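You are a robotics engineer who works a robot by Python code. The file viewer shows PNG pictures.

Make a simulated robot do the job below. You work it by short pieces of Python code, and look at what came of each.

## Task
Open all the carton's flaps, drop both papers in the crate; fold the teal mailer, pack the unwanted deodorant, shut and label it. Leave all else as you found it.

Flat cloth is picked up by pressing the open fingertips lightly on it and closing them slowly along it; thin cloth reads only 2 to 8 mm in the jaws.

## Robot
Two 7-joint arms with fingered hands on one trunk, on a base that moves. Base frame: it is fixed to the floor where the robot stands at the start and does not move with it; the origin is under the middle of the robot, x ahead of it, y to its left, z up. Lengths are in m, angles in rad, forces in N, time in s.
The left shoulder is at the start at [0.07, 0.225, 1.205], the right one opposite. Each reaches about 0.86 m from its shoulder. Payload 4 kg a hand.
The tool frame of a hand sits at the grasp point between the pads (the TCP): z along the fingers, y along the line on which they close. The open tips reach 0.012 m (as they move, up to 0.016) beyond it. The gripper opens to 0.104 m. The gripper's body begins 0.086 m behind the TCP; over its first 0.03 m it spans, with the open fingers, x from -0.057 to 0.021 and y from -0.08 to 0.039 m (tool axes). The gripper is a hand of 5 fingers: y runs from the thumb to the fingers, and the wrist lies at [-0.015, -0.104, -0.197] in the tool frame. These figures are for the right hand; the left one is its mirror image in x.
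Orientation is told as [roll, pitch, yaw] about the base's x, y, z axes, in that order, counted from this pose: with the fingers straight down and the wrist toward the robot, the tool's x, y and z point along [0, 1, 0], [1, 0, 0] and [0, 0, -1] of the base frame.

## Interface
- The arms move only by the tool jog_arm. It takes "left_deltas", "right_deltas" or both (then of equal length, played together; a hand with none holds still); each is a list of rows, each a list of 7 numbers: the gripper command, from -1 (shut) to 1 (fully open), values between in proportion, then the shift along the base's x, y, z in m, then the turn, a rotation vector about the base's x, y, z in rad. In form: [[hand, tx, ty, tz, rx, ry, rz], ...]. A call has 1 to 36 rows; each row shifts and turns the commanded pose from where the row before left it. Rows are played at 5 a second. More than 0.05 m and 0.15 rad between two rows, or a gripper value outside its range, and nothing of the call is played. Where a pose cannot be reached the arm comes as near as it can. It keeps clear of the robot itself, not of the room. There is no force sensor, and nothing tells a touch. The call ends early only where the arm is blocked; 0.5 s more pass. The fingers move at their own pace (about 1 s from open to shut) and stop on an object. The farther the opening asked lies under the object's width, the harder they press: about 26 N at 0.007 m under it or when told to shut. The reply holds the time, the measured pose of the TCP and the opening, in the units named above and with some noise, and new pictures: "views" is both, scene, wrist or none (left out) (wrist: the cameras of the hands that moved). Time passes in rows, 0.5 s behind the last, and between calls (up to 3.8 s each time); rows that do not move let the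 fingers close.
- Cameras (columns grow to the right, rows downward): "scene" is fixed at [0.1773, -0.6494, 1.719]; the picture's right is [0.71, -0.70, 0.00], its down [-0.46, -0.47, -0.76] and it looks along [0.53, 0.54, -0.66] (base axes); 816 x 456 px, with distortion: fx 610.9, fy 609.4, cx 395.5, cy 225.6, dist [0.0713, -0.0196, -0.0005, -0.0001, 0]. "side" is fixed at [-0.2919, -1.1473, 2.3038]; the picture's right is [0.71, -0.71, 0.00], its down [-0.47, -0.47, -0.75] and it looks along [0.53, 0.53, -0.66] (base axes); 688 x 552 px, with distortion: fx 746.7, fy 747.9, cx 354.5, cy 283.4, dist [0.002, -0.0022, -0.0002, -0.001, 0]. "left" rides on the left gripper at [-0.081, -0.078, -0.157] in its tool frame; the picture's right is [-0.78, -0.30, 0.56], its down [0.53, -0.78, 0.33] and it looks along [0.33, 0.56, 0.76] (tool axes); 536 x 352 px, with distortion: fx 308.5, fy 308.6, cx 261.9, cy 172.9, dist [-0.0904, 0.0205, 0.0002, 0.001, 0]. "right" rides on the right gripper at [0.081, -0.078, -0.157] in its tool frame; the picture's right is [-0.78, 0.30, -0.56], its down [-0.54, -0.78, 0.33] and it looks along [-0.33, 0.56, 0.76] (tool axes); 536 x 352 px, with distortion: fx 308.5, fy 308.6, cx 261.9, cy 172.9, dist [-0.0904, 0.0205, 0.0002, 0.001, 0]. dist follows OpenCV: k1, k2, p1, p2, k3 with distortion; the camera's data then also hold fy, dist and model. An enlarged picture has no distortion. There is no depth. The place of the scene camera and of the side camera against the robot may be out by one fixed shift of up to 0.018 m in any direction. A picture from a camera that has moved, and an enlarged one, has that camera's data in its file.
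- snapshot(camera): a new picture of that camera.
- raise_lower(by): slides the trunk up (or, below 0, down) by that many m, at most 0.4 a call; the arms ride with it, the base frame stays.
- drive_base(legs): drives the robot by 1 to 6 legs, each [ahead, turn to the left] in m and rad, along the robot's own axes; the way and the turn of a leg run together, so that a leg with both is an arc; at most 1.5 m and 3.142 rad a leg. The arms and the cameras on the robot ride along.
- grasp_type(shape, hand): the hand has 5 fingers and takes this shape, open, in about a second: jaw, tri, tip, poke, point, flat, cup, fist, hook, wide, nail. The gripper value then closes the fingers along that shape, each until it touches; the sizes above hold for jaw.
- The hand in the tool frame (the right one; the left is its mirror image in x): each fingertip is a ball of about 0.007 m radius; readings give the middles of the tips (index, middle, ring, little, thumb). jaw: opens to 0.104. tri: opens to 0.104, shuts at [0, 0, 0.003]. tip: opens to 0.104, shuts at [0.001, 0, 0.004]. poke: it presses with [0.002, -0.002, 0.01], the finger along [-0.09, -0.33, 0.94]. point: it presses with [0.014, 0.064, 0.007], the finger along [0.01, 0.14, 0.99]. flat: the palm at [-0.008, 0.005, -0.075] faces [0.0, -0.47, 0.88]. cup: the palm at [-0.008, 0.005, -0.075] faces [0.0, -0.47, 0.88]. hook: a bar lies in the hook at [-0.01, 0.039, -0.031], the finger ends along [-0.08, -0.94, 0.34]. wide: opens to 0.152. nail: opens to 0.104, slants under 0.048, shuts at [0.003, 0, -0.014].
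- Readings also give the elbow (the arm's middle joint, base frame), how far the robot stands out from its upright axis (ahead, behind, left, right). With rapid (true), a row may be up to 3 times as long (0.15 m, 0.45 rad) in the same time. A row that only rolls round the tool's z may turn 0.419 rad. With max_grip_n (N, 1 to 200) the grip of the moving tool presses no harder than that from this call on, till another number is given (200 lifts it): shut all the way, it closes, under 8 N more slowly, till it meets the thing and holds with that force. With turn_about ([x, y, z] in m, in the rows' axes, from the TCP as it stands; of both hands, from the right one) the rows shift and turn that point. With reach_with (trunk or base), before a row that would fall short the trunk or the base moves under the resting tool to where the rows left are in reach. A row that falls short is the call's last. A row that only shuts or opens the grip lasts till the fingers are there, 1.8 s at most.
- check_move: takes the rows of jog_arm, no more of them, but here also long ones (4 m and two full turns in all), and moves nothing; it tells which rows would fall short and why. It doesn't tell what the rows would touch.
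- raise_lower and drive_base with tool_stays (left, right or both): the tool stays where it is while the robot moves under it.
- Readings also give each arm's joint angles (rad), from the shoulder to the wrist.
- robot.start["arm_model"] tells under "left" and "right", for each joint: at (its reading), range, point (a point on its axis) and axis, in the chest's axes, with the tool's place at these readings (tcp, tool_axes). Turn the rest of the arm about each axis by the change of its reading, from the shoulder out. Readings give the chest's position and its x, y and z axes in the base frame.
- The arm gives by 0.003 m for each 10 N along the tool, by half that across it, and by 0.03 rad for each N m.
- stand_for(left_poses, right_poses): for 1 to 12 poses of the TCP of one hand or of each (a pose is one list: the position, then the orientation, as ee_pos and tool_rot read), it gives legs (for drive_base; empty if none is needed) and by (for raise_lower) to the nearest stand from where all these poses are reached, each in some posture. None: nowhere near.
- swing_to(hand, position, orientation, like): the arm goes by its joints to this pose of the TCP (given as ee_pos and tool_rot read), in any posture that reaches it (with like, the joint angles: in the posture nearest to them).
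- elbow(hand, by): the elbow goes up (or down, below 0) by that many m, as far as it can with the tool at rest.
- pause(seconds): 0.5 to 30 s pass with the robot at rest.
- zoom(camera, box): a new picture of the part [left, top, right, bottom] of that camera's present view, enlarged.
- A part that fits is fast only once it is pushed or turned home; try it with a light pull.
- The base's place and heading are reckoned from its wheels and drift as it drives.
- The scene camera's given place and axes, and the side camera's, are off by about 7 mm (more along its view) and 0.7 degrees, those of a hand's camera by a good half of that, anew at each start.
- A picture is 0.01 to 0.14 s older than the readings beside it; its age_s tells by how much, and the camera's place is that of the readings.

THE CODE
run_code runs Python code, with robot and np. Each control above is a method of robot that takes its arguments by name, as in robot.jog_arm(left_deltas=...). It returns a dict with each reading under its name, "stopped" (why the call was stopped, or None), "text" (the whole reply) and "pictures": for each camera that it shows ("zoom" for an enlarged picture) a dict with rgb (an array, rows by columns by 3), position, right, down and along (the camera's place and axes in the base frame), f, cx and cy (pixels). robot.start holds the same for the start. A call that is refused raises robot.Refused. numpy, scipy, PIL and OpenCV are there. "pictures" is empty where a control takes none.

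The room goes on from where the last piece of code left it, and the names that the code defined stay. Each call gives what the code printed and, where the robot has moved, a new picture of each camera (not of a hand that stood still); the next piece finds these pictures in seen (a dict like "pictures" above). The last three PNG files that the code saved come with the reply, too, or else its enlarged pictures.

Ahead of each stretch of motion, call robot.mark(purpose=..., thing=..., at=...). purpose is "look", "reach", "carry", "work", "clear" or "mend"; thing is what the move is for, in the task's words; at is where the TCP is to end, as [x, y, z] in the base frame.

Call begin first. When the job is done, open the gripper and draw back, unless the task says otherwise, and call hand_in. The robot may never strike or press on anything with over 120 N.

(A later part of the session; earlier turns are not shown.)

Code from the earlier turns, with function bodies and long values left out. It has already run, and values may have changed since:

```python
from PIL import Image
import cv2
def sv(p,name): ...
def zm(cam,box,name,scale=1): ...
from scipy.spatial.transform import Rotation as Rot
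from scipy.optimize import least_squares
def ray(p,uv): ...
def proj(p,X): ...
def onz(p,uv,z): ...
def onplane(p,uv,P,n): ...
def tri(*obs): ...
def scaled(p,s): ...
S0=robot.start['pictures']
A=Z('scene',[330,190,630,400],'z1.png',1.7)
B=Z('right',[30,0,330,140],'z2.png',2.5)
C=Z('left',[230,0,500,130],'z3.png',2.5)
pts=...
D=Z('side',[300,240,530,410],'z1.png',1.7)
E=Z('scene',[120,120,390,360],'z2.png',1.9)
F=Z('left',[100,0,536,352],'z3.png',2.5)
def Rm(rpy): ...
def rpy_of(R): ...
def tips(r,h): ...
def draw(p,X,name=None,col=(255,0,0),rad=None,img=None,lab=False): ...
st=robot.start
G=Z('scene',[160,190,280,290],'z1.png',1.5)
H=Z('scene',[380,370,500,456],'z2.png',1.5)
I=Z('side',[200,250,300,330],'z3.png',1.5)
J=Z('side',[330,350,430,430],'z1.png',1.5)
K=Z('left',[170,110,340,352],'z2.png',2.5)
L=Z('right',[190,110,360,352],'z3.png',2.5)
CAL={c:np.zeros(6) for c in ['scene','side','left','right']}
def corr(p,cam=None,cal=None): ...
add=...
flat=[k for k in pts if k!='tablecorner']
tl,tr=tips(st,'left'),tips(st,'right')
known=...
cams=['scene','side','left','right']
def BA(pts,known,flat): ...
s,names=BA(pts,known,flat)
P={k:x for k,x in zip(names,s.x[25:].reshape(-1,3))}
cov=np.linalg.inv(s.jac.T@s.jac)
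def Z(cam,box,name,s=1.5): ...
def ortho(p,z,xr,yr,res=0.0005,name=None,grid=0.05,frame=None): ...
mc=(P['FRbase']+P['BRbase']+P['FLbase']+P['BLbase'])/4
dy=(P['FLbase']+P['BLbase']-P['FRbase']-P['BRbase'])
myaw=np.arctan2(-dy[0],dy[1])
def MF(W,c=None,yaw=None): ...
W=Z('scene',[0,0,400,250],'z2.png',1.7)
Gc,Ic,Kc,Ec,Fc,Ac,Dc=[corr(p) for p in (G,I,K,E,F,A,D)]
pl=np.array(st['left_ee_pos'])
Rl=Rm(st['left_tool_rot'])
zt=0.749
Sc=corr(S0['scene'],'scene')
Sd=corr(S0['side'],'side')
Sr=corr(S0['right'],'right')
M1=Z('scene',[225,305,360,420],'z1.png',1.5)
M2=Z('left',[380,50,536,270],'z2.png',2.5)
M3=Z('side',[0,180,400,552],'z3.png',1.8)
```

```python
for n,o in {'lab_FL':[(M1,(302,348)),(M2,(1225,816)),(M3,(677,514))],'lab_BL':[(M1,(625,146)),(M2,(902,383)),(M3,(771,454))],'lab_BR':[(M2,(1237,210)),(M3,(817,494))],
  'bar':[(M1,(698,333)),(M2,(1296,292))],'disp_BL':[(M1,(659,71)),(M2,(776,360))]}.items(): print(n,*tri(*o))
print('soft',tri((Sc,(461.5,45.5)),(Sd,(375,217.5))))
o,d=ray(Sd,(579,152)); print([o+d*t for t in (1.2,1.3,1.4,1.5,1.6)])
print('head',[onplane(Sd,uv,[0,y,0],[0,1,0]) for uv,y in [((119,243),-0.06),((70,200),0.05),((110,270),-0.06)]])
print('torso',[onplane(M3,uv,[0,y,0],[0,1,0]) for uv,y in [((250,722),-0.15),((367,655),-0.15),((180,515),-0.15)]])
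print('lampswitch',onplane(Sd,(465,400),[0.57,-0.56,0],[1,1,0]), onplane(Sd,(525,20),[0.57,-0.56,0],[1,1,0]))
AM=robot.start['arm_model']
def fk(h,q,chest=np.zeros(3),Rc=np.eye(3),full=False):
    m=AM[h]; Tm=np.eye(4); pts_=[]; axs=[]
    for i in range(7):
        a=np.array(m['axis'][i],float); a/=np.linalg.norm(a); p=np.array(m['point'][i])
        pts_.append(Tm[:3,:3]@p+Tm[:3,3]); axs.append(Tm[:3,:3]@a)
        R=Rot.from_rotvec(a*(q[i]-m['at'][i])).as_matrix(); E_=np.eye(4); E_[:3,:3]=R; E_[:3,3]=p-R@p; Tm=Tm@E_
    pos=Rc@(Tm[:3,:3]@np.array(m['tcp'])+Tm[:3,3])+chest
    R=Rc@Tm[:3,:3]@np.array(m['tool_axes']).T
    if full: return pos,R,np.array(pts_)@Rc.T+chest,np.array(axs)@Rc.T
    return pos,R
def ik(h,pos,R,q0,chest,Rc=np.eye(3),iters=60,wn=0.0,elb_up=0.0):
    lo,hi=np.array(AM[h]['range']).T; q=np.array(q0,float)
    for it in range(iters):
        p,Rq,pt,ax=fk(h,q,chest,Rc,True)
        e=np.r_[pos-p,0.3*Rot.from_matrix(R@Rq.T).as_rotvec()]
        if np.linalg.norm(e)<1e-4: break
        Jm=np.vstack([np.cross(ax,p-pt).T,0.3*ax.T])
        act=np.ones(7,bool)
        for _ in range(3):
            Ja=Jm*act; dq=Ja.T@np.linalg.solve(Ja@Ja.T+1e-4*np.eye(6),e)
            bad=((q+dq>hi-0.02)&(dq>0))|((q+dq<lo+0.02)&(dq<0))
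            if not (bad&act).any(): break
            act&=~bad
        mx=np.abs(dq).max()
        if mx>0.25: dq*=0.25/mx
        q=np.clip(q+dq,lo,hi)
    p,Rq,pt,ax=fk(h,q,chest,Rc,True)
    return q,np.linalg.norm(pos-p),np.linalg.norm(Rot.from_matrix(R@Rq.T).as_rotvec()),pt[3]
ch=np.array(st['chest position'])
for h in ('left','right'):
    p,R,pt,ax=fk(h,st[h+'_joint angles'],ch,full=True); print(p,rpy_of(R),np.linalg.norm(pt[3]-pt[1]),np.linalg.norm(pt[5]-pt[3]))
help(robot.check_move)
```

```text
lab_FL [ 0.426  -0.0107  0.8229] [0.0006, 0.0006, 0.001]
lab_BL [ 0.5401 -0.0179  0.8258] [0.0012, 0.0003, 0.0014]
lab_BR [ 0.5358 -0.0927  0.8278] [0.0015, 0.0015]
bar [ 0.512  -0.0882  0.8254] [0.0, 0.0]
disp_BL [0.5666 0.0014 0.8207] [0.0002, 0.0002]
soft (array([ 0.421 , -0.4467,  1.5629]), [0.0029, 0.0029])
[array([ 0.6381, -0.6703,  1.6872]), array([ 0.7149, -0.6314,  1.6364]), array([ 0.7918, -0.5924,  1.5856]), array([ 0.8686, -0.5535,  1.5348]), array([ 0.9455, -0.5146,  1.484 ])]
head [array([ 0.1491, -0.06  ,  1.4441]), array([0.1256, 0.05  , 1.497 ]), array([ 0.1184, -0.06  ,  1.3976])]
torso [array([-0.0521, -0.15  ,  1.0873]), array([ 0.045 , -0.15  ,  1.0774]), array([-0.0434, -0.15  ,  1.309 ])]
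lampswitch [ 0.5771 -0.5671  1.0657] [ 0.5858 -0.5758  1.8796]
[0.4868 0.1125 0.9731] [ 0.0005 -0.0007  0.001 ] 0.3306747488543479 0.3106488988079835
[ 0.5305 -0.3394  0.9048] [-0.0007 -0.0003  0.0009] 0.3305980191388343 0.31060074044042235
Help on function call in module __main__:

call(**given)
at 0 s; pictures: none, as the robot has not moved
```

```python
MCP=np.array([[0.012,0.030,-0.077],[-0.008,0.033,-0.075],[-0.028,0.030,-0.078],[-0.046,0.021,-0.084]])
FL=np.array([[0.043,0.026,0.016]]*3+[[0.038,0.022,0.015]])
THB=np.array([0.007,-0.027,-0.091]); TL=np.array([0.041,0.035,0.021])
def chain(base,tip,Ls,bend,ratio=0.7):
    d=np.linalg.norm(tip-base); e=(tip-base)/d; n=bend-(bend@e)*e; n/=np.linalg.norm(n)
    best=None
    for a in np.linspace(0,2.2,111):
        an=np.array([0,-a,-a*(1+ratio)]); p=np.cumsum(Ls[:,None]*np.stack([np.cos(an),np.sin(an)],1),0)
        if np.linalg.norm(p[-1])<=d: break
    ph=np.arctan2(p[-1,1],p[-1,0]); c,s_=np.cos(-ph),np.sin(-ph); p=p@np.array([[c,s_],[-s_,c]]); p*=d/np.linalg.norm(p[-1])
    return [base]+[base+x*e+y*n for x,y in p]
def hand_caps(h,ft):
    ft=np.array(ft,float).copy()
    if h=='left': ft[:,0]*=-1
    caps=[]
    for i,nm in enumerate(['idx','mid','ring','lit']):
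        e=ft[i]-MCP[i]; j=chain(MCP[i],ft[i],FL[i],np.array([0,e[2],-e[1]]))
        caps+=[(nm+'1',j[0],j[1],0.0095),(nm+'2',j[1],j[2],0.0088),(nm+'3',j[2],j[3],0.007)]
        caps.append(('palm',MCP[i],np.array([-0.015+(MCP[i,0]+0.017)*0.7,-0.035,-0.113]),0.0135))
    e=ft[4]-THB; j=chain(THB,ft[4],TL,np.array([0.1,-e[2],e[1]]),1.0)
    caps+=[('th1',j[0],j[1],0.0135),('th2',j[1],j[2],0.010),('th3',j[2],j[3],0.0075)]
    caps+=[('collar',np.array([-0.015,-0.055,-0.132]),np.array([-0.015,-0.075,-0.158]),0.038),('wrist',np.array([-0.015,-0.104,-0.197]),np.array([-0.015,-0.104,-0.197]),0.044),
           ('cam',np.array([0.085,-0.085,-0.166]),np.array([0.03,-0.08,-0.17]),0.02)]
    if h=='left': caps=[(n,a*[-1,1,1],b*[-1,1,1],r) for n,a,b,r in caps]
    return caps
def spheres(caps,step=0.005):
    C_=[];r_=[];n_=[]
    for n,a,b,r in caps:
        k=max(1,int(np.ceil(np.linalg.norm(b-a)/max(step,r*0.5))))
        for t in np.linspace(0,1,k+1): C_.append(a+t*(b-a)); r_.append(r); n_.append(n)
    return np.array(C_),np.array(r_),np.array(n_)
def draw_hand(p,h,pos,R,ft,img=None,col=(255,0,0)):
    im=p['rgb'].copy() if img is None else img
    for n,a,b,r in hand_caps(h,ft):
        A_,B_=pos+R@a,pos+R@b
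        if (A_-p['position'])@p['along']<0.03: continue
        im=draw(p,[A_,B_],rad=r,img=im,col=col); uv=proj(p,[A_,B_]).round().astype(int); cv2.line(im,tuple(map(int,uv[0])),tuple(map(int,uv[1])),col,1,cv2.LINE_AA)
    return im
Q=Z('scene',[70,140,280,290],None,1.7)
Image.fromarray(draw_hand(Q,'left',pl,Rl,st['left_fingertips'])).save('z1.png')

class Traj:
    def __init__(s,h,start=None):
        s.h=h; c=start or CMD[h]; s.p=[c[0].copy()]; s.R=[c[1].copy()]; s.g=[c[2]]
    def add(s,p,R=None,g=None):
        s.p.append(np.array(p,float)); s.R.append(s.R[-1] if R is None else R); s.g.append(s.g[-1] if g is None else g); return s
    def hold(s,n=1,g=None):
        for i in range(n): s.add(s.p[-1],None,g)
        return s
    def via(s,wps,v=0.04,w=0.13,n=None,ease=(True,True),smooth=0.03):
        # wps: list of (pos,R,g); flowing path with rounded corners
        ps=[s.p[-1]];Rs=[s.R[-1]];gs=[s.g[-1]]
        for wp in wps:
            ps.append(ps[-1] if wp[0] is None else np.array(wp[0],float)); Rs.append(Rs[-1] if len(wp)<2 or wp[1] is None else wp[1]); gs.append(gs[-1] if len(wp)<3 or wp[2] is None else wp[2])
        rv=[Rot.from_matrix(Rs[i+1]@Rs[i].T).as_rotvec() for i in range(len(wps))]
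        d=np.array([max(np.linalg.norm(ps[i+1]-ps[i])/v,np.linalg.norm(rv[i])/w,1e-3) for i in range(len(wps))]); cum=np.r_[0,np.cumsum(d)]
        N=n or int(np.ceil(cum[-1]+0.6*(ease[0]+ease[1])-1e-9)); N=max(N,1)
        sp=np.ones(N)
        if N>2:
            if ease[0]: sp[0]=0.55
            if ease[1]: sp[-1]=0.45
        ts=np.cumsum(sp)/sp.sum()*cum[-1]
        def at(t):
            t=min(max(t,0),cum[-1]); i=min(np.searchsorted(cum,t,side='right')-1,len(wps)-1); f=(t-cum[i])/d[i]
            return ps[i]+f*(ps[i+1]-ps[i]),Rot.from_rotvec(rv[i]*f).as_matrix()@Rs[i],gs[i]+f*(gs[i+1]-gs[i])
        for t in ts:
            p,R,g=at(t); b=min(smooth/v,t,cum[-1]-t)
            if b>1e-6: p=np.mean([at(t+x)[0] for x in np.linspace(-b,b,7)],0)
            s.add(p,R,g)
        return s
    def to(s,p=None,R=None,g=None,**k): return s.via([(p,R,g)],**k)
    def by(s,d,R=None,g=None,**k): return s.via([(s.p[-1]+np.array(d),R,g)],**k)
    def __len__(s): return len(s.p)-1
    def rows(s):
        return [[float(np.clip(s.g[i+1],-1,1))]+[float(x) for x in s.p[i+1]-s.p[i]]+[float(x) for x in Rot.from_matrix(s.R[i+1]@s.R[i].T).as_rotvec()] for i in range(len(s))]
LAST=st; CMD={}
def sync(h,g=None,r=None):
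    r=r or LAST; CMD[h]=[np.array(r[h+'_ee_pos']),Rm(r[h+'_tool_rot']),CMD[h][2] if g is None else g]
sync('left',1.);sync('right',1.)
def status(r=None,hs=('left','right')):
    r=r or LAST
    print('t',r['time_s'],'stopped',r['stopped'],'chest',r['chest position'],'base',r['robot x, y, heading'])
    for h in hs:
        print(' ',h,r[h+'_shape'],'pos',r[h+'_ee_pos'],'rpy',np.degrees(r[h+'_tool_rot']).round(1),'gap',r[h+'_finger_gap'],'err mm',((np.array(r[h+'_ee_pos'])-CMD[h][0])*1000).round(1),'deg',np.degrees(Rot.from_matrix(Rm(r[h+'_tool_rot'])@CMD[h][1].T).as_rotvec()).round(1))
        print('    q',r[h+'_joint angles'],'elbow',r[h+'_elbow'])
def extra(r):
    keys=('time_s','left_','right_','trunk travel','robot x','stands out','chest ')
    ex=[l for l in r['text'].split('\n') if l.strip() and not l.startswith(keys)]
    if ex: print('TEXT:',ex)
def run(*ts,quiet=False,**kw):
    global LAST
    n=max(len(t) for t in ts)
    for t in ts: t.hold(n-len(t))
    rows={t.h:t.rows() for t in ts}
    for h,rs in rows.items():
        a=np.array(rs); 
        if not kw.get('rapid'): assert np.linalg.norm(a[:,1:4],axis=1).max()<=0.05 and np.linalg.norm(a[:,4:],axis=1).max()<=0.15,(h,np.linalg.norm(a[:,1:4],axis=1).max(),np.linalg.norm(a[:,4:],axis=1).max())
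    for i in range(0,n,36):
        j=min(n,i+36)
        LAST=robot.jog_arm(**{h+'_deltas':rs[i:j] for h,rs in rows.items()},**kw)
        for t in ts: CMD[t.h]=[t.p[j].copy(),t.R[j].copy(),t.g[j]]
        extra(LAST)
        if LAST['stopped']:
            status(); 
            for t in ts: sync(t.h)
            raise RuntimeError('stopped: '+str(LAST['stopped']))
    if not quiet: status(hs=[t.h for t in ts])
    return LAST
def chk(*ts):
    n=max(len(t) for t in ts)
    for t in ts: t.hold(n-len(t))
    k=int(np.ceil(n/36)); d={}
    for t in ts:
        idx=list(range(0,n,k))+[n]; u=Traj(t.h,[t.p[0],t.R[0],t.g[0]])
        for i in idx[1:]: u.add(t.p[i],t.R[i],t.g[i])
        d[t.h+'_deltas']=u.rows()
    print('check(%d rows, step %d):'%(n,k),robot.check_move(**d)['text'])
def D_(r=0,p=0,y=0): return Rm(np.radians([r,p,y]))
def Rz(a): return Rot.from_euler('z',a).as_matrix()
def Rax(ax,deg): return Rot.from_rotvec(np.array(ax,float)/np.linalg.norm(ax)*np.radians(deg)).as_matrix()
# carton frame
cc=np.array([0.578,0.244,0.925]); cyaw=np.radians(-3.2); RC=Rz(cyaw)
def CF(x): return cc+RC@np.array(x,float)
im=draw(Ec,[CF([a*0.127,b*0.165,z]) for a in(-1,1) for b in(-1,1) for z in (0,-0.176)]+[CF([-0.127+0.121*np.cos(.21),b*0.162,0.121*np.sin(.21)]) for b in(-1,1)]+[CF([0.12,b*0.036,0]) for b in(-1,1)],'z2.png')
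```

```text
at 0 s; pictures: z1.png, z2.png
```

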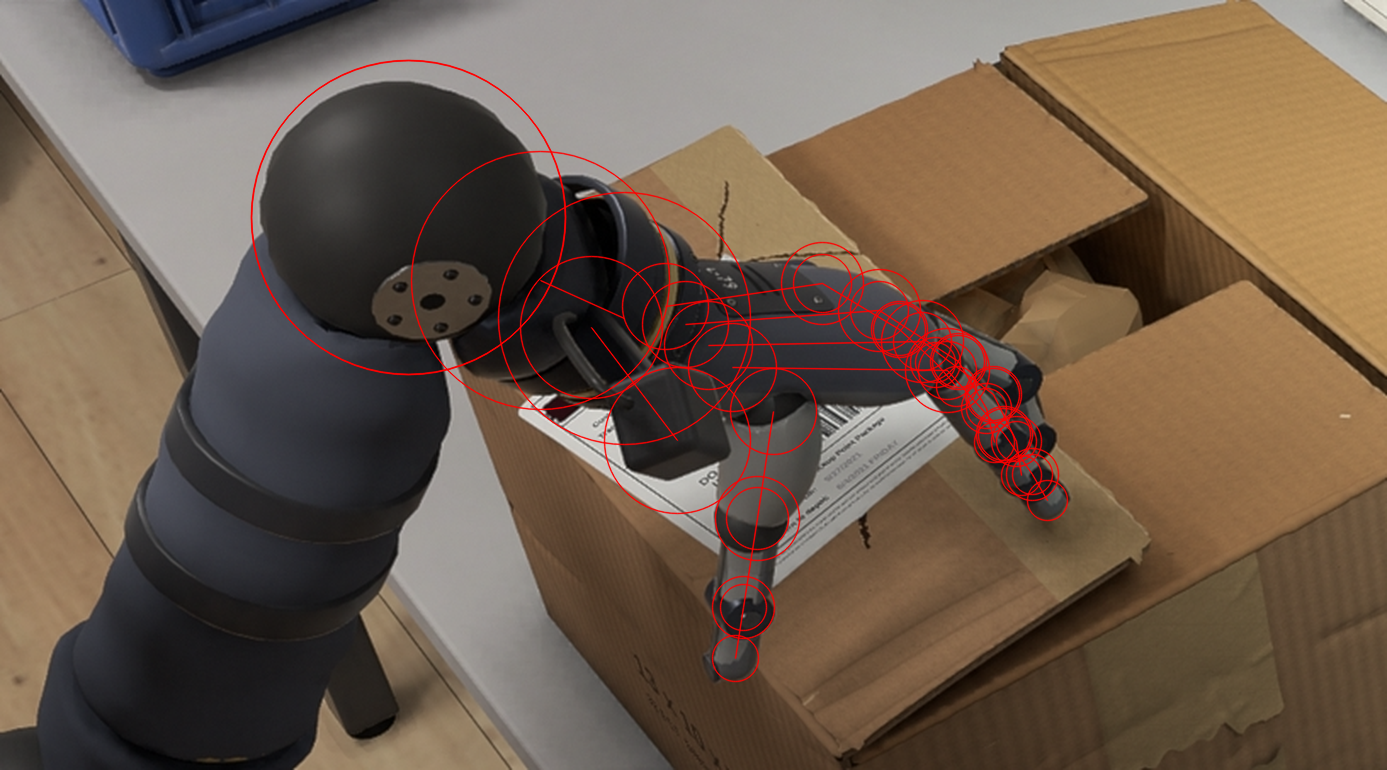

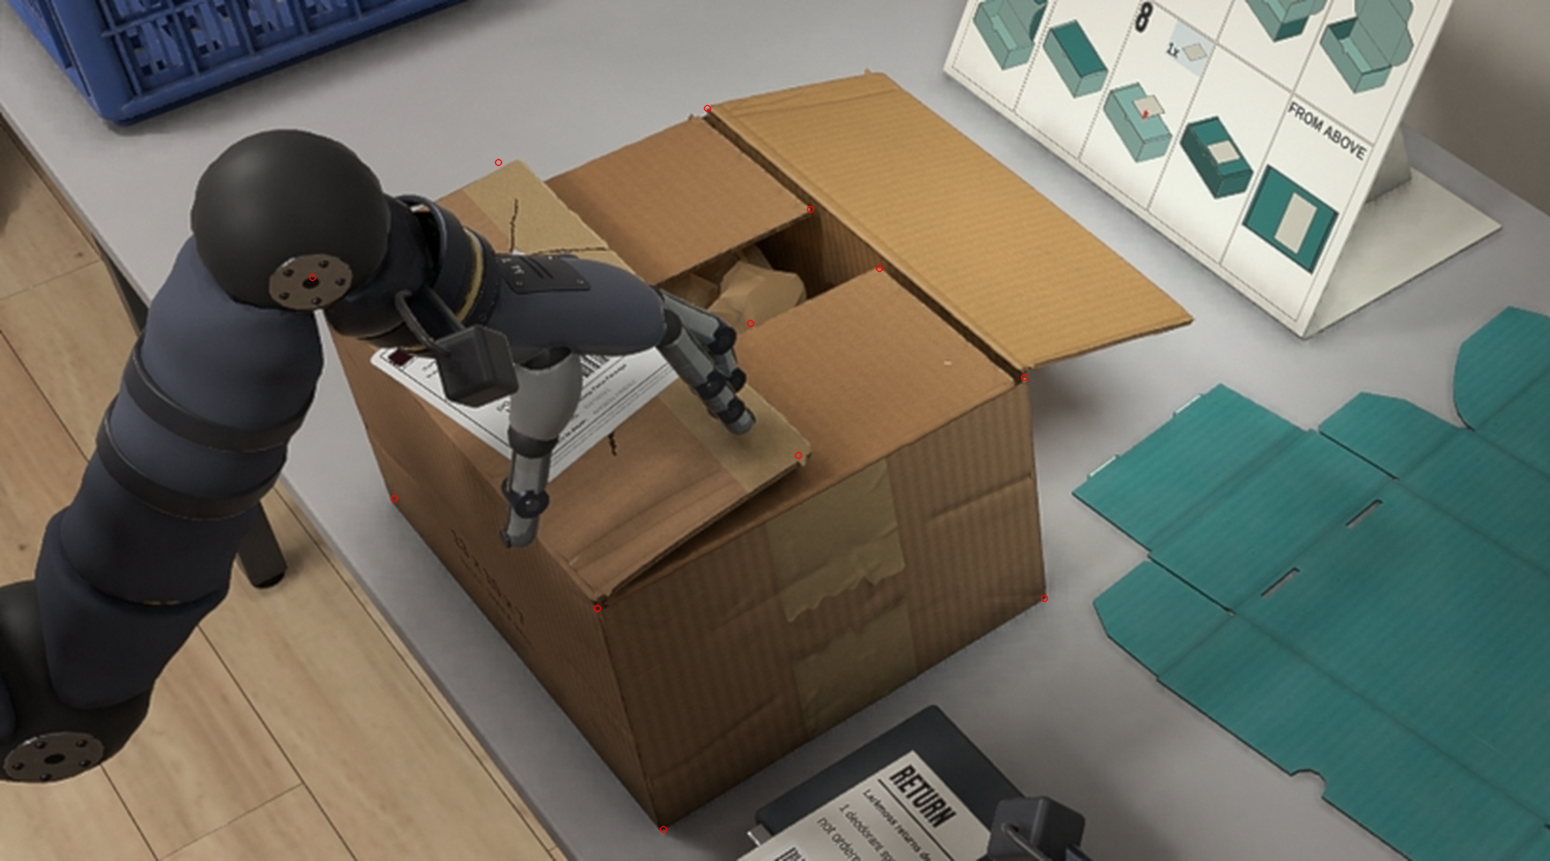

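```python
robot.mark(purpose='reach',thing="carton's near flap",at=[0.555,0.225,0.925])
LAST=robot.raise_lower(by=0.10); sync('left');sync('right'); extra(LAST)
LAST=robot.grasp_type(shape='hook',hand='left'); extra(LAST); status(); print(LAST['left_fingertips'])
FT={('left','jaw',1):st['left_fingertips'],('left','hook',1):LAST['left_fingertips']}
Q=Z('scene',[40,90,280,270],None,1.7)
Image.fromarray(draw_hand(Q,'left',CMD['left'][0],CMD['left'][1],LAST['left_fingertips'])).save('z1.png')
```

```text
t 3.4 stopped None chest [0.0007, -0.0004, 1.3053] base [0.0027, -0.0012, 0.0]
  left hook pos [0.486, 0.1125, 1.0735] rpy [0.1 0.  0.1] gap 0.0401 err mm [0.8 1.3 1.6] deg [ 0.  -0.1  0. ]
    q [0.461, 0.047, -0.384, 2.194, -0.028, -2.005, 0.374] elbow [0.2361, 0.2342, 1.0209]
  right jaw pos [0.5294, -0.3416, 1.0054] rpy [-0.1 -0.1  0.1] gap 0.1037 err mm [ 0.7 -1.8  1.1] deg [ 0.  -0.  -0.1]
    q [0.283, 0.773, -0.145, 1.953, 0.648, -1.407, 0.368] elbow [0.1552, -0.4545, 1.081]
[[-0.0073, 0.0354, -0.015], [0.01, 0.0401, -0.0079], [0.0287, 0.0316, -0.0152], [0.0483, 0.0253, -0.0286], [-0.0493, 0.0489, -0.0423]]
at 3 s; pictures: scene, right, left, side, z1.png
```

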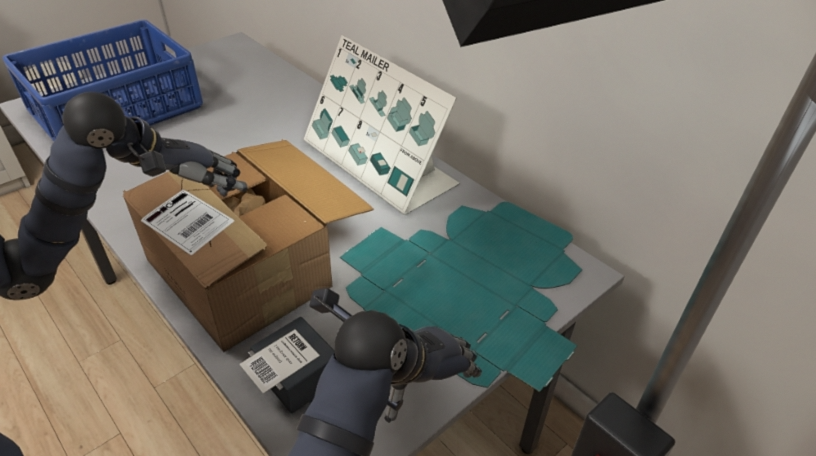

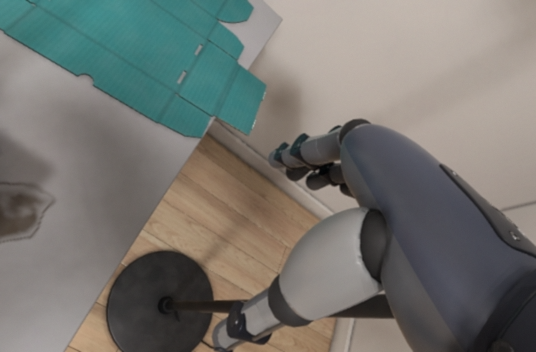

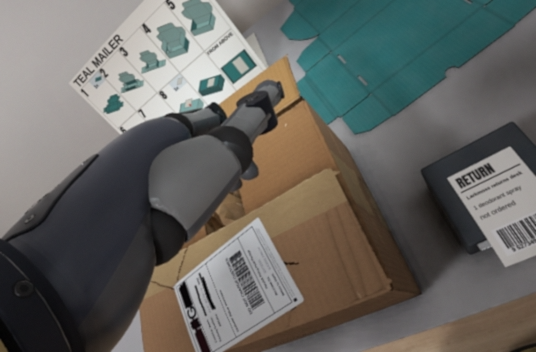

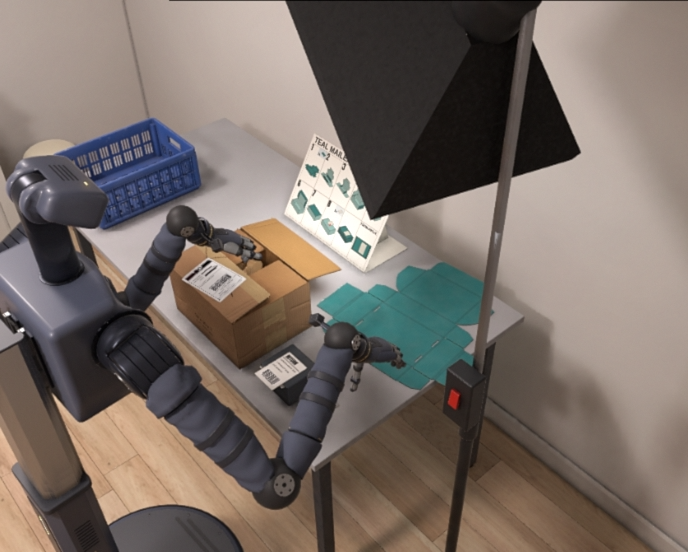

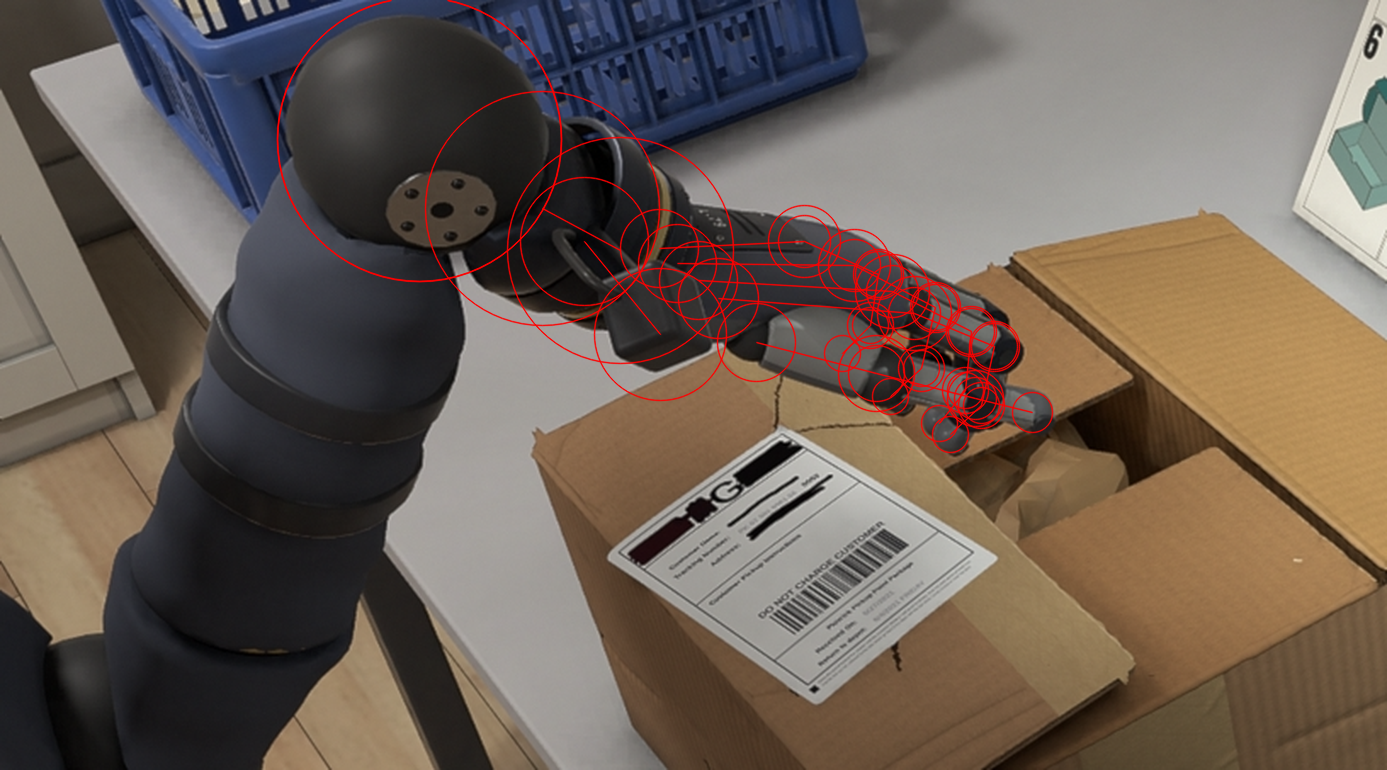

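```python
def polydist(C_,O,e1,e2,poly):
    # distance from points to planar polygon; returns (dist, signed height)
    n=np.cross(e1,e2); d=C_-O; a=d@e1; b=d@e2; hgt=d@n; Pp=np.stack([a,b],1); poly=np.array(poly,float)
    dm=np.full(len(C_),1e9); ins=np.zeros(len(C_),bool)
    for i in range(len(poly)):
        p,q=poly[i],poly[(i+1)%len(poly)]; e=q-p; t=np.clip((Pp-p)@e/(e@e),0,1); dm=np.minimum(dm,np.linalg.norm(Pp-p-t[:,None]*e,axis=1))
        if p[1]!=q[1]: ins^=((p[1]>b)!=(q[1]>b))&(a<(q[0]-p[0])*(b-p[1])/(q[1]-p[1])+p[0])
    dm[ins]=0
    return np.hypot(dm,hgt),hgt
def rect(a0,a1,b0,b1): return [(a0,b0),(a1,b0),(a1,b1),(a0,b1)]
ez=np.array([0,0,1.])
def flap(which,deg):
    inn={'near':[1,0,0],'far':[-1,0,0],'right':[0,1,0],'left':[0,-1,0]}[which]; inn=RC@np.array(inn,float)
    half=0.127 if which in('near','far') else 0.163; wd=0.162 if which in('near','far') else 0.122
    O=cc-inn*half+(ez*0.001 if which in('near','far') else -ez*0.002); a=np.radians(deg)
    e1=inn*np.cos(a)+ez*np.sin(a); e2=np.cross(ez,inn)
    return O,e1,e2,rect(0,0.128,-wd,wd)   # normal = outer face
def clear(sp,pos,R,panels,top=6,skip=()):
    C_,r_,n_=sp; Wd=pos+C_@R.T; out=[]
    for nm,pn in panels.items():
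        d,hh=polydist(Wd,*pn); d=d-r_-0.0012
        for part in set(n_):
            if part in skip: continue
            m=n_==part; i=np.argmin(d[m]); out.append((round(float(d[m][i])*1000,1),nm,part+('+' if hh[m][i]>0 else '-')))
    out.sort(); return out[:top]
def hookpose(sp,R,which,deg,side,rc=0.11,lead='idx3'):
    O,e1,e2,poly=flap(which,deg); n=np.cross(e1,e2); C_,r_,n_=sp; Wd=C_@R.T
    tip=Wd[n_==lead][-1]
    pos=O+e1*rc-tip; pos=pos+e2*(side-(pos-O)@e2)
    m=np.isin(n_,['idx3','mid3','ring3','lit3','idx2','mid2','ring2','lit2'])&((pos+Wd-O)@e1<0.128+0.002)
    hgt=((pos+Wd[m]-O)@n+r_[m]+0.002).max()
    return pos-n*hgt
spH=spheres(hand_caps('left',FT[('left','hook',1)]))
Rn=RC@D_(-10,0,0)
print(np.array(FT[('left','hook',1)])@Rn.T)
for deg in (10,20,40,60,80,100,130,160,190,215):
    p=hookpose(spH,Rn,'near',deg,-0.016,rc=0.114)
    print(deg,p,clear(spH,p,Rn,{'near':flap('near',deg),'L':flap('left',0),'R':flap('right',0)},5))
```

```text
[[ 0.0351 -0.0066  0.016 ]
 [ 0.0407  0.009   0.006 ]
 [ 0.0333  0.0291  0.01  ]
 [ 0.0282  0.051   0.0198]
 [ 0.0465 -0.0439  0.0502]]
10 [0.5332 0.2305 0.8951] [(-9.7, 'near', 'lit1+'), (-8.4, 'near', 'ring1+'), (-8.2, 'L', 'lit2-'), (-8.0, 'near', 'th3+'), (-6.4, 'L', 'lit3-')]
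20 [0.5318 0.2306 0.9216] [(-5.3, 'near', 'lit1+'), (-2.0, 'near', 'ring1+'), (-2.0, 'near', 'th3+'), (-1.7, 'near', 'lit2-'), (0.8, 'near', 'mid1+')]
40 [0.514  0.2316 0.9691] [(-0.9, 'near', 'lit2-'), (0.8, 'near', 'lit3-'), (3.7, 'near', 'lit1+'), (7.1, 'near', 'ring1-'), (8.0, 'near', 'th3+')]
60 [0.4888 0.233  0.9989] [(0.8, 'near', 'lit3-'), (7.0, 'near', 'lit2-'), (11.0, 'near', 'lit1-'), (11.0, 'near', 'th2+'), (11.2, 'near', 'ring3-')]
80 [0.454  0.2349 1.0188] [(0.8, 'near', 'lit3-'), (8.7, 'near', 'ring3-'), (11.4, 'near', 'idx3-'), (11.4, 'near', 'lit2-'), (17.8, 'near', 'mid3-')]
100 [0.4132 0.2372 1.0254] [(0.8, 'near', 'lit3-'), (5.3, 'near', 'ring3-'), (10.1, 'near', 'idx3-'), (13.0, 'near', 'mid3-'), (13.6, 'near', 'lit2-')]
130 [0.3539 0.2405 1.0074] [(0.8, 'near', 'ring3-'), (2.3, 'near', 'lit3-'), (4.8, 'near', 'mid3-'), (7.6, 'near', 'idx3-'), (14.1, 'near', 'ring2-')]
160 [0.3137 0.2427 0.9647] [(0.8, 'near', 'mid3-'), (1.6, 'near', 'ring3-'), (8.6, 'near', 'idx3-'), (8.6, 'near', 'lit3-'), (10.2, 'near', 'ring2-')]
190 [0.2995 0.2435 0.9095] [(0.8, 'near', 'mid3-'), (5.5, 'near', 'mid2-'), (6.2, 'near', 'ring3-'), (7.2, 'near', 'ring2-'), (11.5, 'near', 'idx3-')]
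215 [0.3092 0.243  0.8625] [(0.8, 'near', 'mid2-'), (2.6, 'near', 'mid3-'), (5.1, 'near', 'ring2-'), (6.9, 'near', 'ring3-'), (8.8, 'near', 'idx2-')]
at 3 s; pictures: none, as the robot has not moved
```

```python
def nearplan(deg):
    yaw=np.interp(deg,[10,100,215],[-30,-30,-50]); R=RC@D_(0,np.interp(deg,[10,60,215],[-10,-5,0]),yaw)
    rc=np.interp(deg,[10,100,150,215],[0.115,0.112,0.108,0.10])
    side=np.interp(deg,[10,60,215],[0.001,0.001,0.04])
    return hookpose(spH,R,'near',deg,side,rc=rc),R
env={'L':flap('left',0),'R':flap('right',0)}
for deg in (8,20,40,60,80,100,130,160,190,215):
    p,R=nearplan(deg)
    print(deg,p,clear(spH,p,R,{'near':flap('near',deg),**env},5))
p0,Ra=nearplan(8); pin=p0+RC@[0.028,0,0.002]
for dz in (0,0.01,0.02,0.04): print(clear(spH,pin+[0,0,dz],Ra,{'near':flap('near',10),**env},4))
t=Traj('left').via([(pin+[0,0,0.05],Ra),(pin,Ra)],smooth=0.02)
t.via([(p0,Ra)]+[nearplan(d) for d in range(15,216,10)],v=0.025,smooth=0.006)
chk(t)
q=LAST['left_joint angles']; ch=np.array(LAST['chest position'])
for i in range(0,len(t)+1,2):
    q,e1,e2,el=ik('left',t.p[i],t.R[i],q,ch); print(i,t.p[i],q.round(2),round(e1,4),el)
```

```text
8 [0.5444 0.2469 0.895 ] [(-5.2, 'near', 'idx2-'), (-4.2, 'near', 'th3+'), (-3.2, 'R', 'idx2+'), (-3.1, 'L', 'lit3+'), (-2.1, 'near', 'idx1+')]
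20 [0.5394 0.2472 0.9307] [(-4.4, 'near', 'idx2-'), (2.6, 'near', 'idx3-'), (3.9, 'near', 'lit3-'), (6.6, 'near', 'idx1+'), (7.5, 'near', 'mid2-')]
40 [0.5194 0.2483 0.9727] [(-1.3, 'near', 'idx2-'), (1.4, 'near', 'idx3-'), (5.5, 'near', 'lit3-'), (10.0, 'near', 'idx1+'), (10.6, 'near', 'mid2-')]
60 [0.4899 0.2499 1.0016] [(0.8, 'near', 'idx3-'), (4.2, 'near', 'idx2-'), (6.9, 'near', 'th3+'), (10.9, 'near', 'lit3-'), (12.8, 'near', 'idx1-')]
80 [0.454  0.257  1.0177] [(0.8, 'near', 'idx3-'), (3.9, 'near', 'th3+'), (9.5, 'near', 'idx2-'), (14.6, 'near', 'th2+'), (14.9, 'near', 'mid3-')]
100 [0.4152 0.2642 1.0206] [(0.8, 'near', 'idx3-'), (5.2, 'near', 'th3-'), (12.2, 'near', 'idx2-'), (12.5, 'near', 'mid3-'), (14.0, 'near', 'th2+')]
130 [0.3647 0.2746 0.9991] [(0.8, 'near', 'idx3-'), (7.2, 'near', 'mid3-'), (11.4, 'near', 'th3-'), (12.4, 'near', 'idx2-'), (14.3, 'near', 'ring3-')]
160 [0.3342 0.2838 0.9562] [(0.8, 'near', 'mid3-'), (2.2, 'near', 'idx3-'), (9.3, 'near', 'ring3-'), (10.6, 'near', 'idx2-'), (11.2, 'near', 'mid2-')]
190 [0.3291 0.2917 0.911 ] [(0.8, 'near', 'mid3-'), (6.5, 'near', 'mid2-'), (6.6, 'near', 'ring3-'), (8.7, 'near', 'ring2-'), (10.5, 'near', 'idx3-')]
215 [0.3396 0.2974 0.8749] [(0.8, 'near', 'ring2-'), (2.6, 'near', 'mid3-'), (2.6, 'near', 'ring3-'), (3.5, 'near', 'mid2-'), (6.7, 'near', 'lit2-')]
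[(-6.2, 'near', 'th3+'), (-3.9, 'near', 'th2+'), (-2.4, 'R', 'idx2+'), (-1.3, 'L', 'lit3+')]
[(2.0, 'near', 'th3+'), (5.4, 'R', 'idx2+'), (5.6, 'R', 'idx3+'), (5.9, 'near', 'th2+')]
[(11.1, 'near', 'th3+'), (12.0, 'R', 'idx3+'), (13.8, 'near', 'idx3-'), (14.8, 'R', 'idx2+')]
[(13.6, 'near', 'idx3+'), (25.2, 'near', 'mid3-'), (26.0, 'near', 'idx2+'), (27.2, 'near', 'ring3+')]
check(27 rows, step 1): every row is in reach
left fingertips at the last pose, as now bent (base frame): [[0.354, 0.265, 0.891], [0.372, 0.272, 0.884], [0.382, 0.289, 0.891], [0.393, 0.307, 0.905], [0.33, 0.23, 0.918]]
0 [0.4852 0.1112 1.0719] [ 0.45  0.02 -0.37  2.19 -0.05 -2.    0.35] 0.0001 [0.2309 0.2253 1.0162]
2 [0.5092 0.1482 1.0374] [ 0.35  0.14 -0.24  2.15  0.16 -1.76  0.19] 0.0 [0.2023 0.2669 1.0051]
4 [0.5403 0.196  0.993 ] [ 0.28  0.28 -0.1   1.99  0.46 -1.47 -0.09] 0.0 [0.177  0.3138 1.0053]
6 [0.5693 0.2406 0.9467] [ 0.27  0.39 -0.04  1.74  0.78 -1.24 -0.45] 0.0 [0.1716 0.3496 1.0164]
8 [0.5723 0.2453 0.897 ] [ 0.24  0.37 -0.04  1.62  0.8  -1.12 -0.56] 0.0 [0.1617 0.3434 1.0105]
10 [0.5437 0.2469 0.9037] [ 0.15  0.39 -0.02  1.74  0.8  -1.15 -0.53] 0.0 [0.1363 0.3506 1.0068]
12 [0.5323 0.2476 0.9495] [ 0.18  0.43 -0.    1.86  0.79 -1.29 -0.42] 0.0 [0.1441 0.3618 1.0136]
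14 [0.5055 0.2491 0.9882] [ 0.18  0.47  0.02  2.    0.81 -1.43 -0.31] 0.0 [0.1432 0.3747 1.0198]
16 [0.4663 0.2546 1.0135] [ 0.13  0.51  0.09  2.16  0.85 -1.53 -0.24] 0.0 [0.126  0.3886 1.0236]
18 [0.4206 0.2632 1.0206] [-0.    0.54  0.19  2.29  0.91 -1.57 -0.22] 0.0 [0.0888 0.399  1.025 ]
20 [0.3766 0.272  1.0069] [-0.18  0.55  0.3   2.37  0.99 -1.54 -0.32] 0.0 [0.0387 0.4034 1.029 ]
22 [0.3435 0.2802 0.9747] [-0.35  0.53  0.37  2.36  1.05 -1.47 -0.49] 0.0 [-0.0094  0.3978  1.0352]
24 [0.3291 0.2884 0.9307] [-0.44  0.51  0.36  2.27  1.07 -1.39 -0.69] 0.0 [-0.0329  0.393   1.0402]
26 [0.3357 0.2957 0.8847] [-0.41  0.53  0.28  2.12  1.08 -1.33 -0.86] 0.0 [-0.025   0.3949  1.0385]
at 3 s; pictures: scene, side
```

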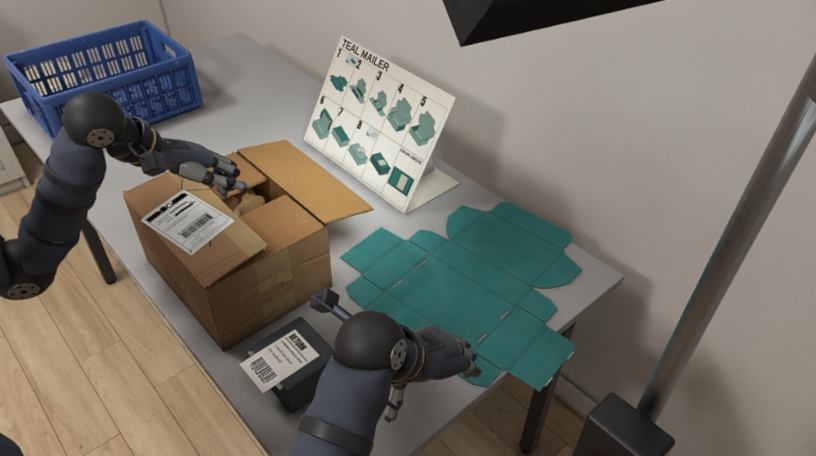

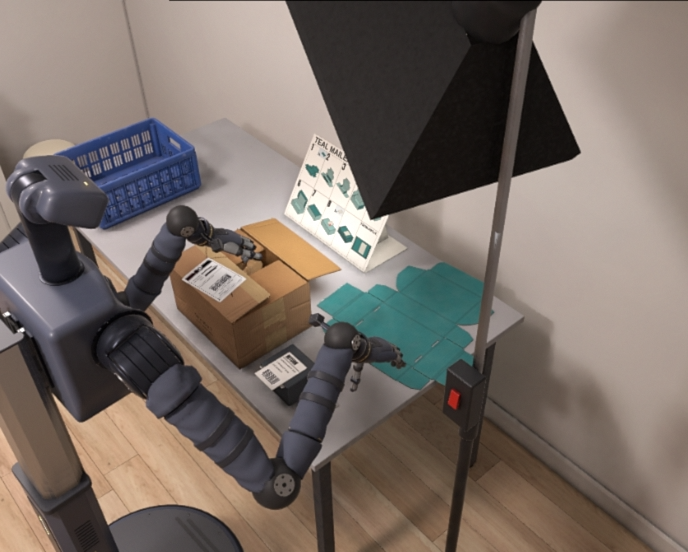

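```python
def nearplan(deg):
    yaw=np.interp(deg,[10,100,215],[-30,-30,-50]); R=RC@D_(0,np.interp(deg,[10,60,215],[-4,0,0]),yaw)
    rc=np.interp(deg,[10,60,100,150,215],[0.119,0.114,0.112,0.108,0.10])
    side=np.interp(deg,[10,60,215],[0.003,0.003,0.04])
    if deg>70: return hookpose(spH,R,'near',deg,side,rc=rc),R
    O,e1,e2,_=flap('near',deg); n=np.cross(e1,e2); tip=R@np.array(FT[('left','hook',1)][0])
    p=O+e1*rc-n*np.interp(deg,[10,60],[0.015,0.009])-tip
    return p+e2*(side-(p-O)@e2),R
for deg in (10,20,40,60,80):
    p,R=nearplan(deg)
    print(deg,p,clear(spH,p,R,{'near':flap('near',deg),**env},6))
p0,Ra=nearplan(10); pin=p0+RC@[0.026,0,0.001]
for dz in (0,0.01,0.02,0.04): print(clear(spH,pin+[0,0,dz],Ra,{'near':flap('near',10),**env},4))
```

```text
10 [0.545  0.2489 0.9145] [(-2.3, 'near', 'idx2-'), (2.4, 'near', 'idx3-'), (4.3, 'near', 'lit3-'), (6.0, 'near', 'th3+'), (7.9, 'R', 'idx2+'), (8.4, 'R', 'idx3+')]
20 [0.5406 0.2491 0.9364] [(-0.5, 'near', 'idx2-'), (3.6, 'near', 'idx3-'), (5.9, 'near', 'lit3-'), (7.5, 'near', 'th3+'), (9.9, 'near', 'idx1+'), (11.0, 'near', 'ring3-')]
40 [0.5208 0.2502 0.9758] [(2.7, 'near', 'idx2-'), (3.2, 'near', 'idx3-'), (7.5, 'near', 'th3+'), (9.0, 'near', 'lit3-'), (12.0, 'near', 'idx1+'), (12.6, 'near', 'ring3-')]
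60 [0.4891 0.252  1.0052] [(0.8, 'near', 'idx3-'), (5.0, 'near', 'th3+'), (5.7, 'near', 'idx2-'), (11.9, 'near', 'lit3-'), (13.4, 'near', 'ring3-'), (14.1, 'near', 'idx1-')]
80 [0.4531 0.2588 1.0207] [(0.8, 'near', 'idx3-'), (2.7, 'near', 'th3+'), (10.1, 'near', 'idx2-'), (13.8, 'near', 'th2+'), (14.6, 'near', 'mid3-'), (15.3, 'near', 'ring3-')]
[(6.8, 'near', 'th3+'), (8.8, 'R', 'idx2+'), (9.1, 'R', 'idx3+'), (11.1, 'near', 'th2+')]
[(12.2, 'near', 'idx3-'), (15.8, 'near', 'th3+'), (16.4, 'R', 'idx3+'), (18.3, 'R', 'idx2+')]
[(12.1, 'near', 'idx3+'), (24.0, 'near', 'idx2+'), (24.7, 'near', 'mid3-'), (25.0, 'R', 'idx3+')]
[(23.4, 'near', 'idx3+'), (29.2, 'near', 'mid3+'), (34.1, 'near', 'ring3+'), (35.2, 'near', 'idx2+')]
at 3 s; pictures: none, as the robot has not moved
```

```python
robot.mark(purpose='reach',thing="carton's near flap",at=list(map(float,pin)))
t=Traj('left').via([(pin+[0,0,0.05],Ra),(pin-[0,0,0.002],Ra)],smooth=0.02)
run(t,quiet=True)
pe,Re=nearplan(80)
robot.mark(purpose='work',thing="carton's near flap",at=list(map(float,pe)))
t=Traj('left').via([(p0-[0,0,0.002],Ra)]+[nearplan(d) for d in range(20,81,10)],v=0.02,smooth=0.005)
run(t)
Q=Z('scene',[60,60,400,370],'z1.png',1.7)
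```

```text
TEXT: ["left joints allow a turn about the tool's z of: [2.618, -2.094]"]
TEXT: ["left joints allow a turn about the tool's z of: [3.491, -1.571]"]
t 8.2 stopped None chest [0.0004, 0.0002, 1.3058] base [0.0027, -0.0012, 0.0]
  left hook pos [0.4512, 0.2601, 1.0236] rpy [  0.1  -0.3 -33.5] gap 0.0401 err mm [-1.9  1.3  2.9] deg [-0.1 -0.3 -0.3]
    q [0.155, 0.623, 0.026, 2.178, 0.902, -1.569, -0.145] elbow [0.1295, 0.4194, 1.0462]
at 8 s; pictures: scene, left, side, z1.png
```

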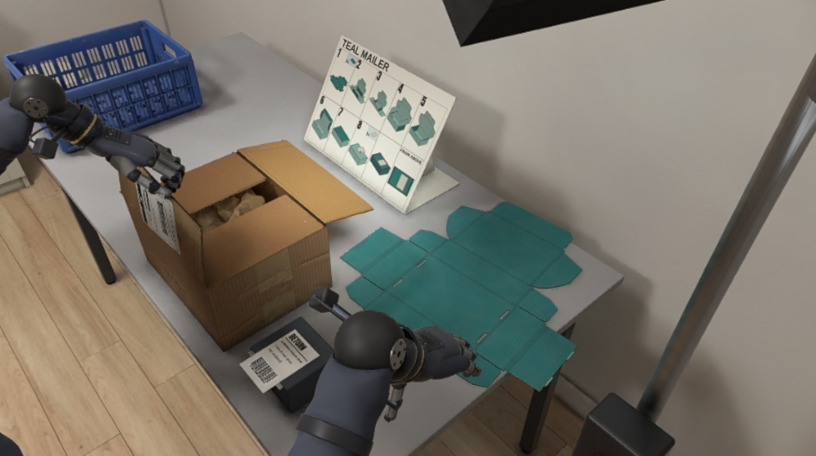

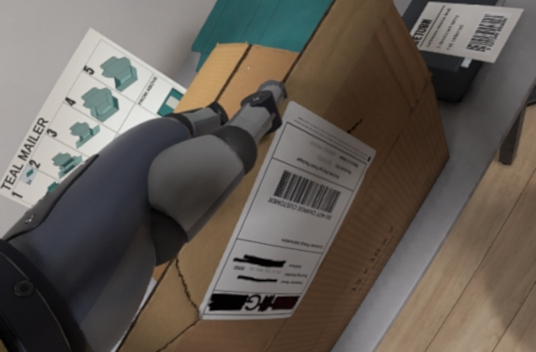

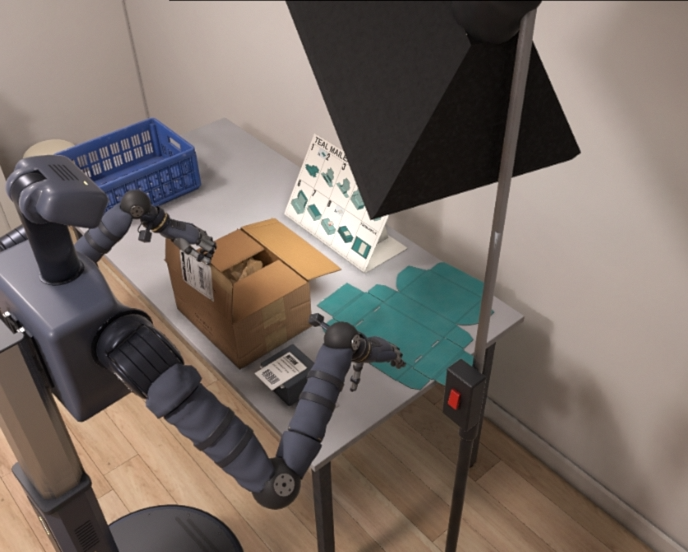

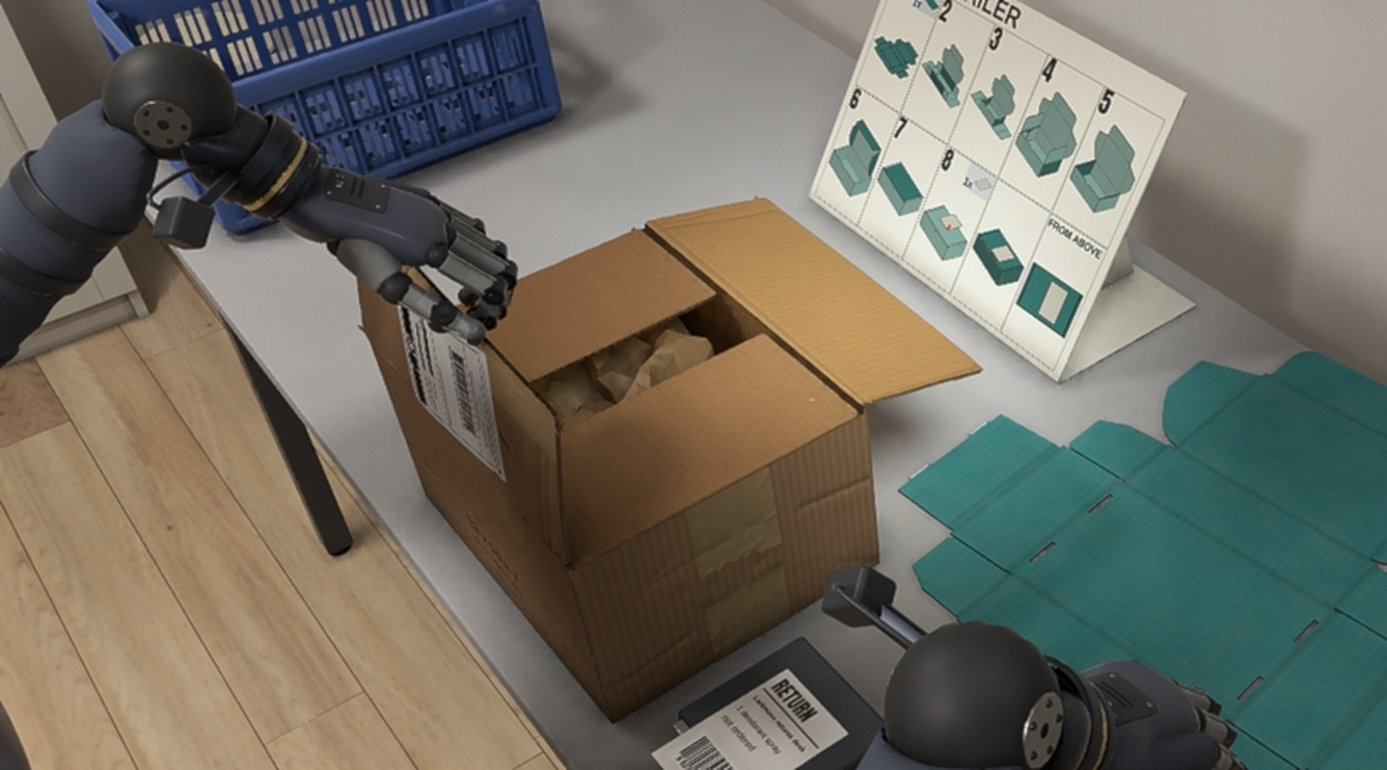

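```python
pe,Re=nearplan(220)
robot.mark(purpose='work',thing="carton's near flap",at=list(map(float,pe)))
t=Traj('left').via([nearplan(d) for d in range(90,221,10)],v=0.028,smooth=0.005)
run(t)
Q=Z('scene',[60,120,400,400],'z1.png',1.5)
p1=np.array([0.37,0.30,1.04])
robot.mark(purpose='clear',thing="carton's near flap",at=list(map(float,p1)))
t=Traj('left').via([(pe+[-0.012,0,0.06],None),(p1,RC@D_(0,0,-65))],v=0.04)
run(t)
Q=Z('scene',[60,120,400,400],'z2.png',1.5)
```

```text
TEXT: ["left joints allow a turn about the tool's z of: [3.316, -1.222]"]
t 10.6 stopped None chest [-0.0001, -0.0009, 1.3045] base [0.0027, -0.0012, 0.0]
  left hook pos [0.3423, 0.2983, 0.8686] rpy [  0.   -0.1 -53.4] gap 0.0398 err mm [ 0.9  1.  -0.1] deg [-0.1 -0.1 -0.2]
    q [-0.398, 0.586, 0.213, 2.051, 1.114, -1.253, -0.885] elbow [-0.0209, 0.4091, 1.0454]
TEXT: ["left joints allow a turn about the tool's z of: [2.967, -1.047]"]
t 12.2 stopped None chest [0.0002, -0.0007, 1.3047] base [0.0027, -0.0012, 0.0]
  left hook pos [0.3696, 0.3014, 1.0391] rpy [ -0.2  -0.1 -68.4] gap 0.0398 err mm [-0.4  1.4 -0.9] deg [-0.2  0.2 -0.2]
    q [-0.049, 0.881, 0.253, 2.162, 1.511, -1.6, -0.719] elbow [0.0804, 0.4836, 1.0977]
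at 12 s; pictures: scene, left, side, z1.png, z2.png
```

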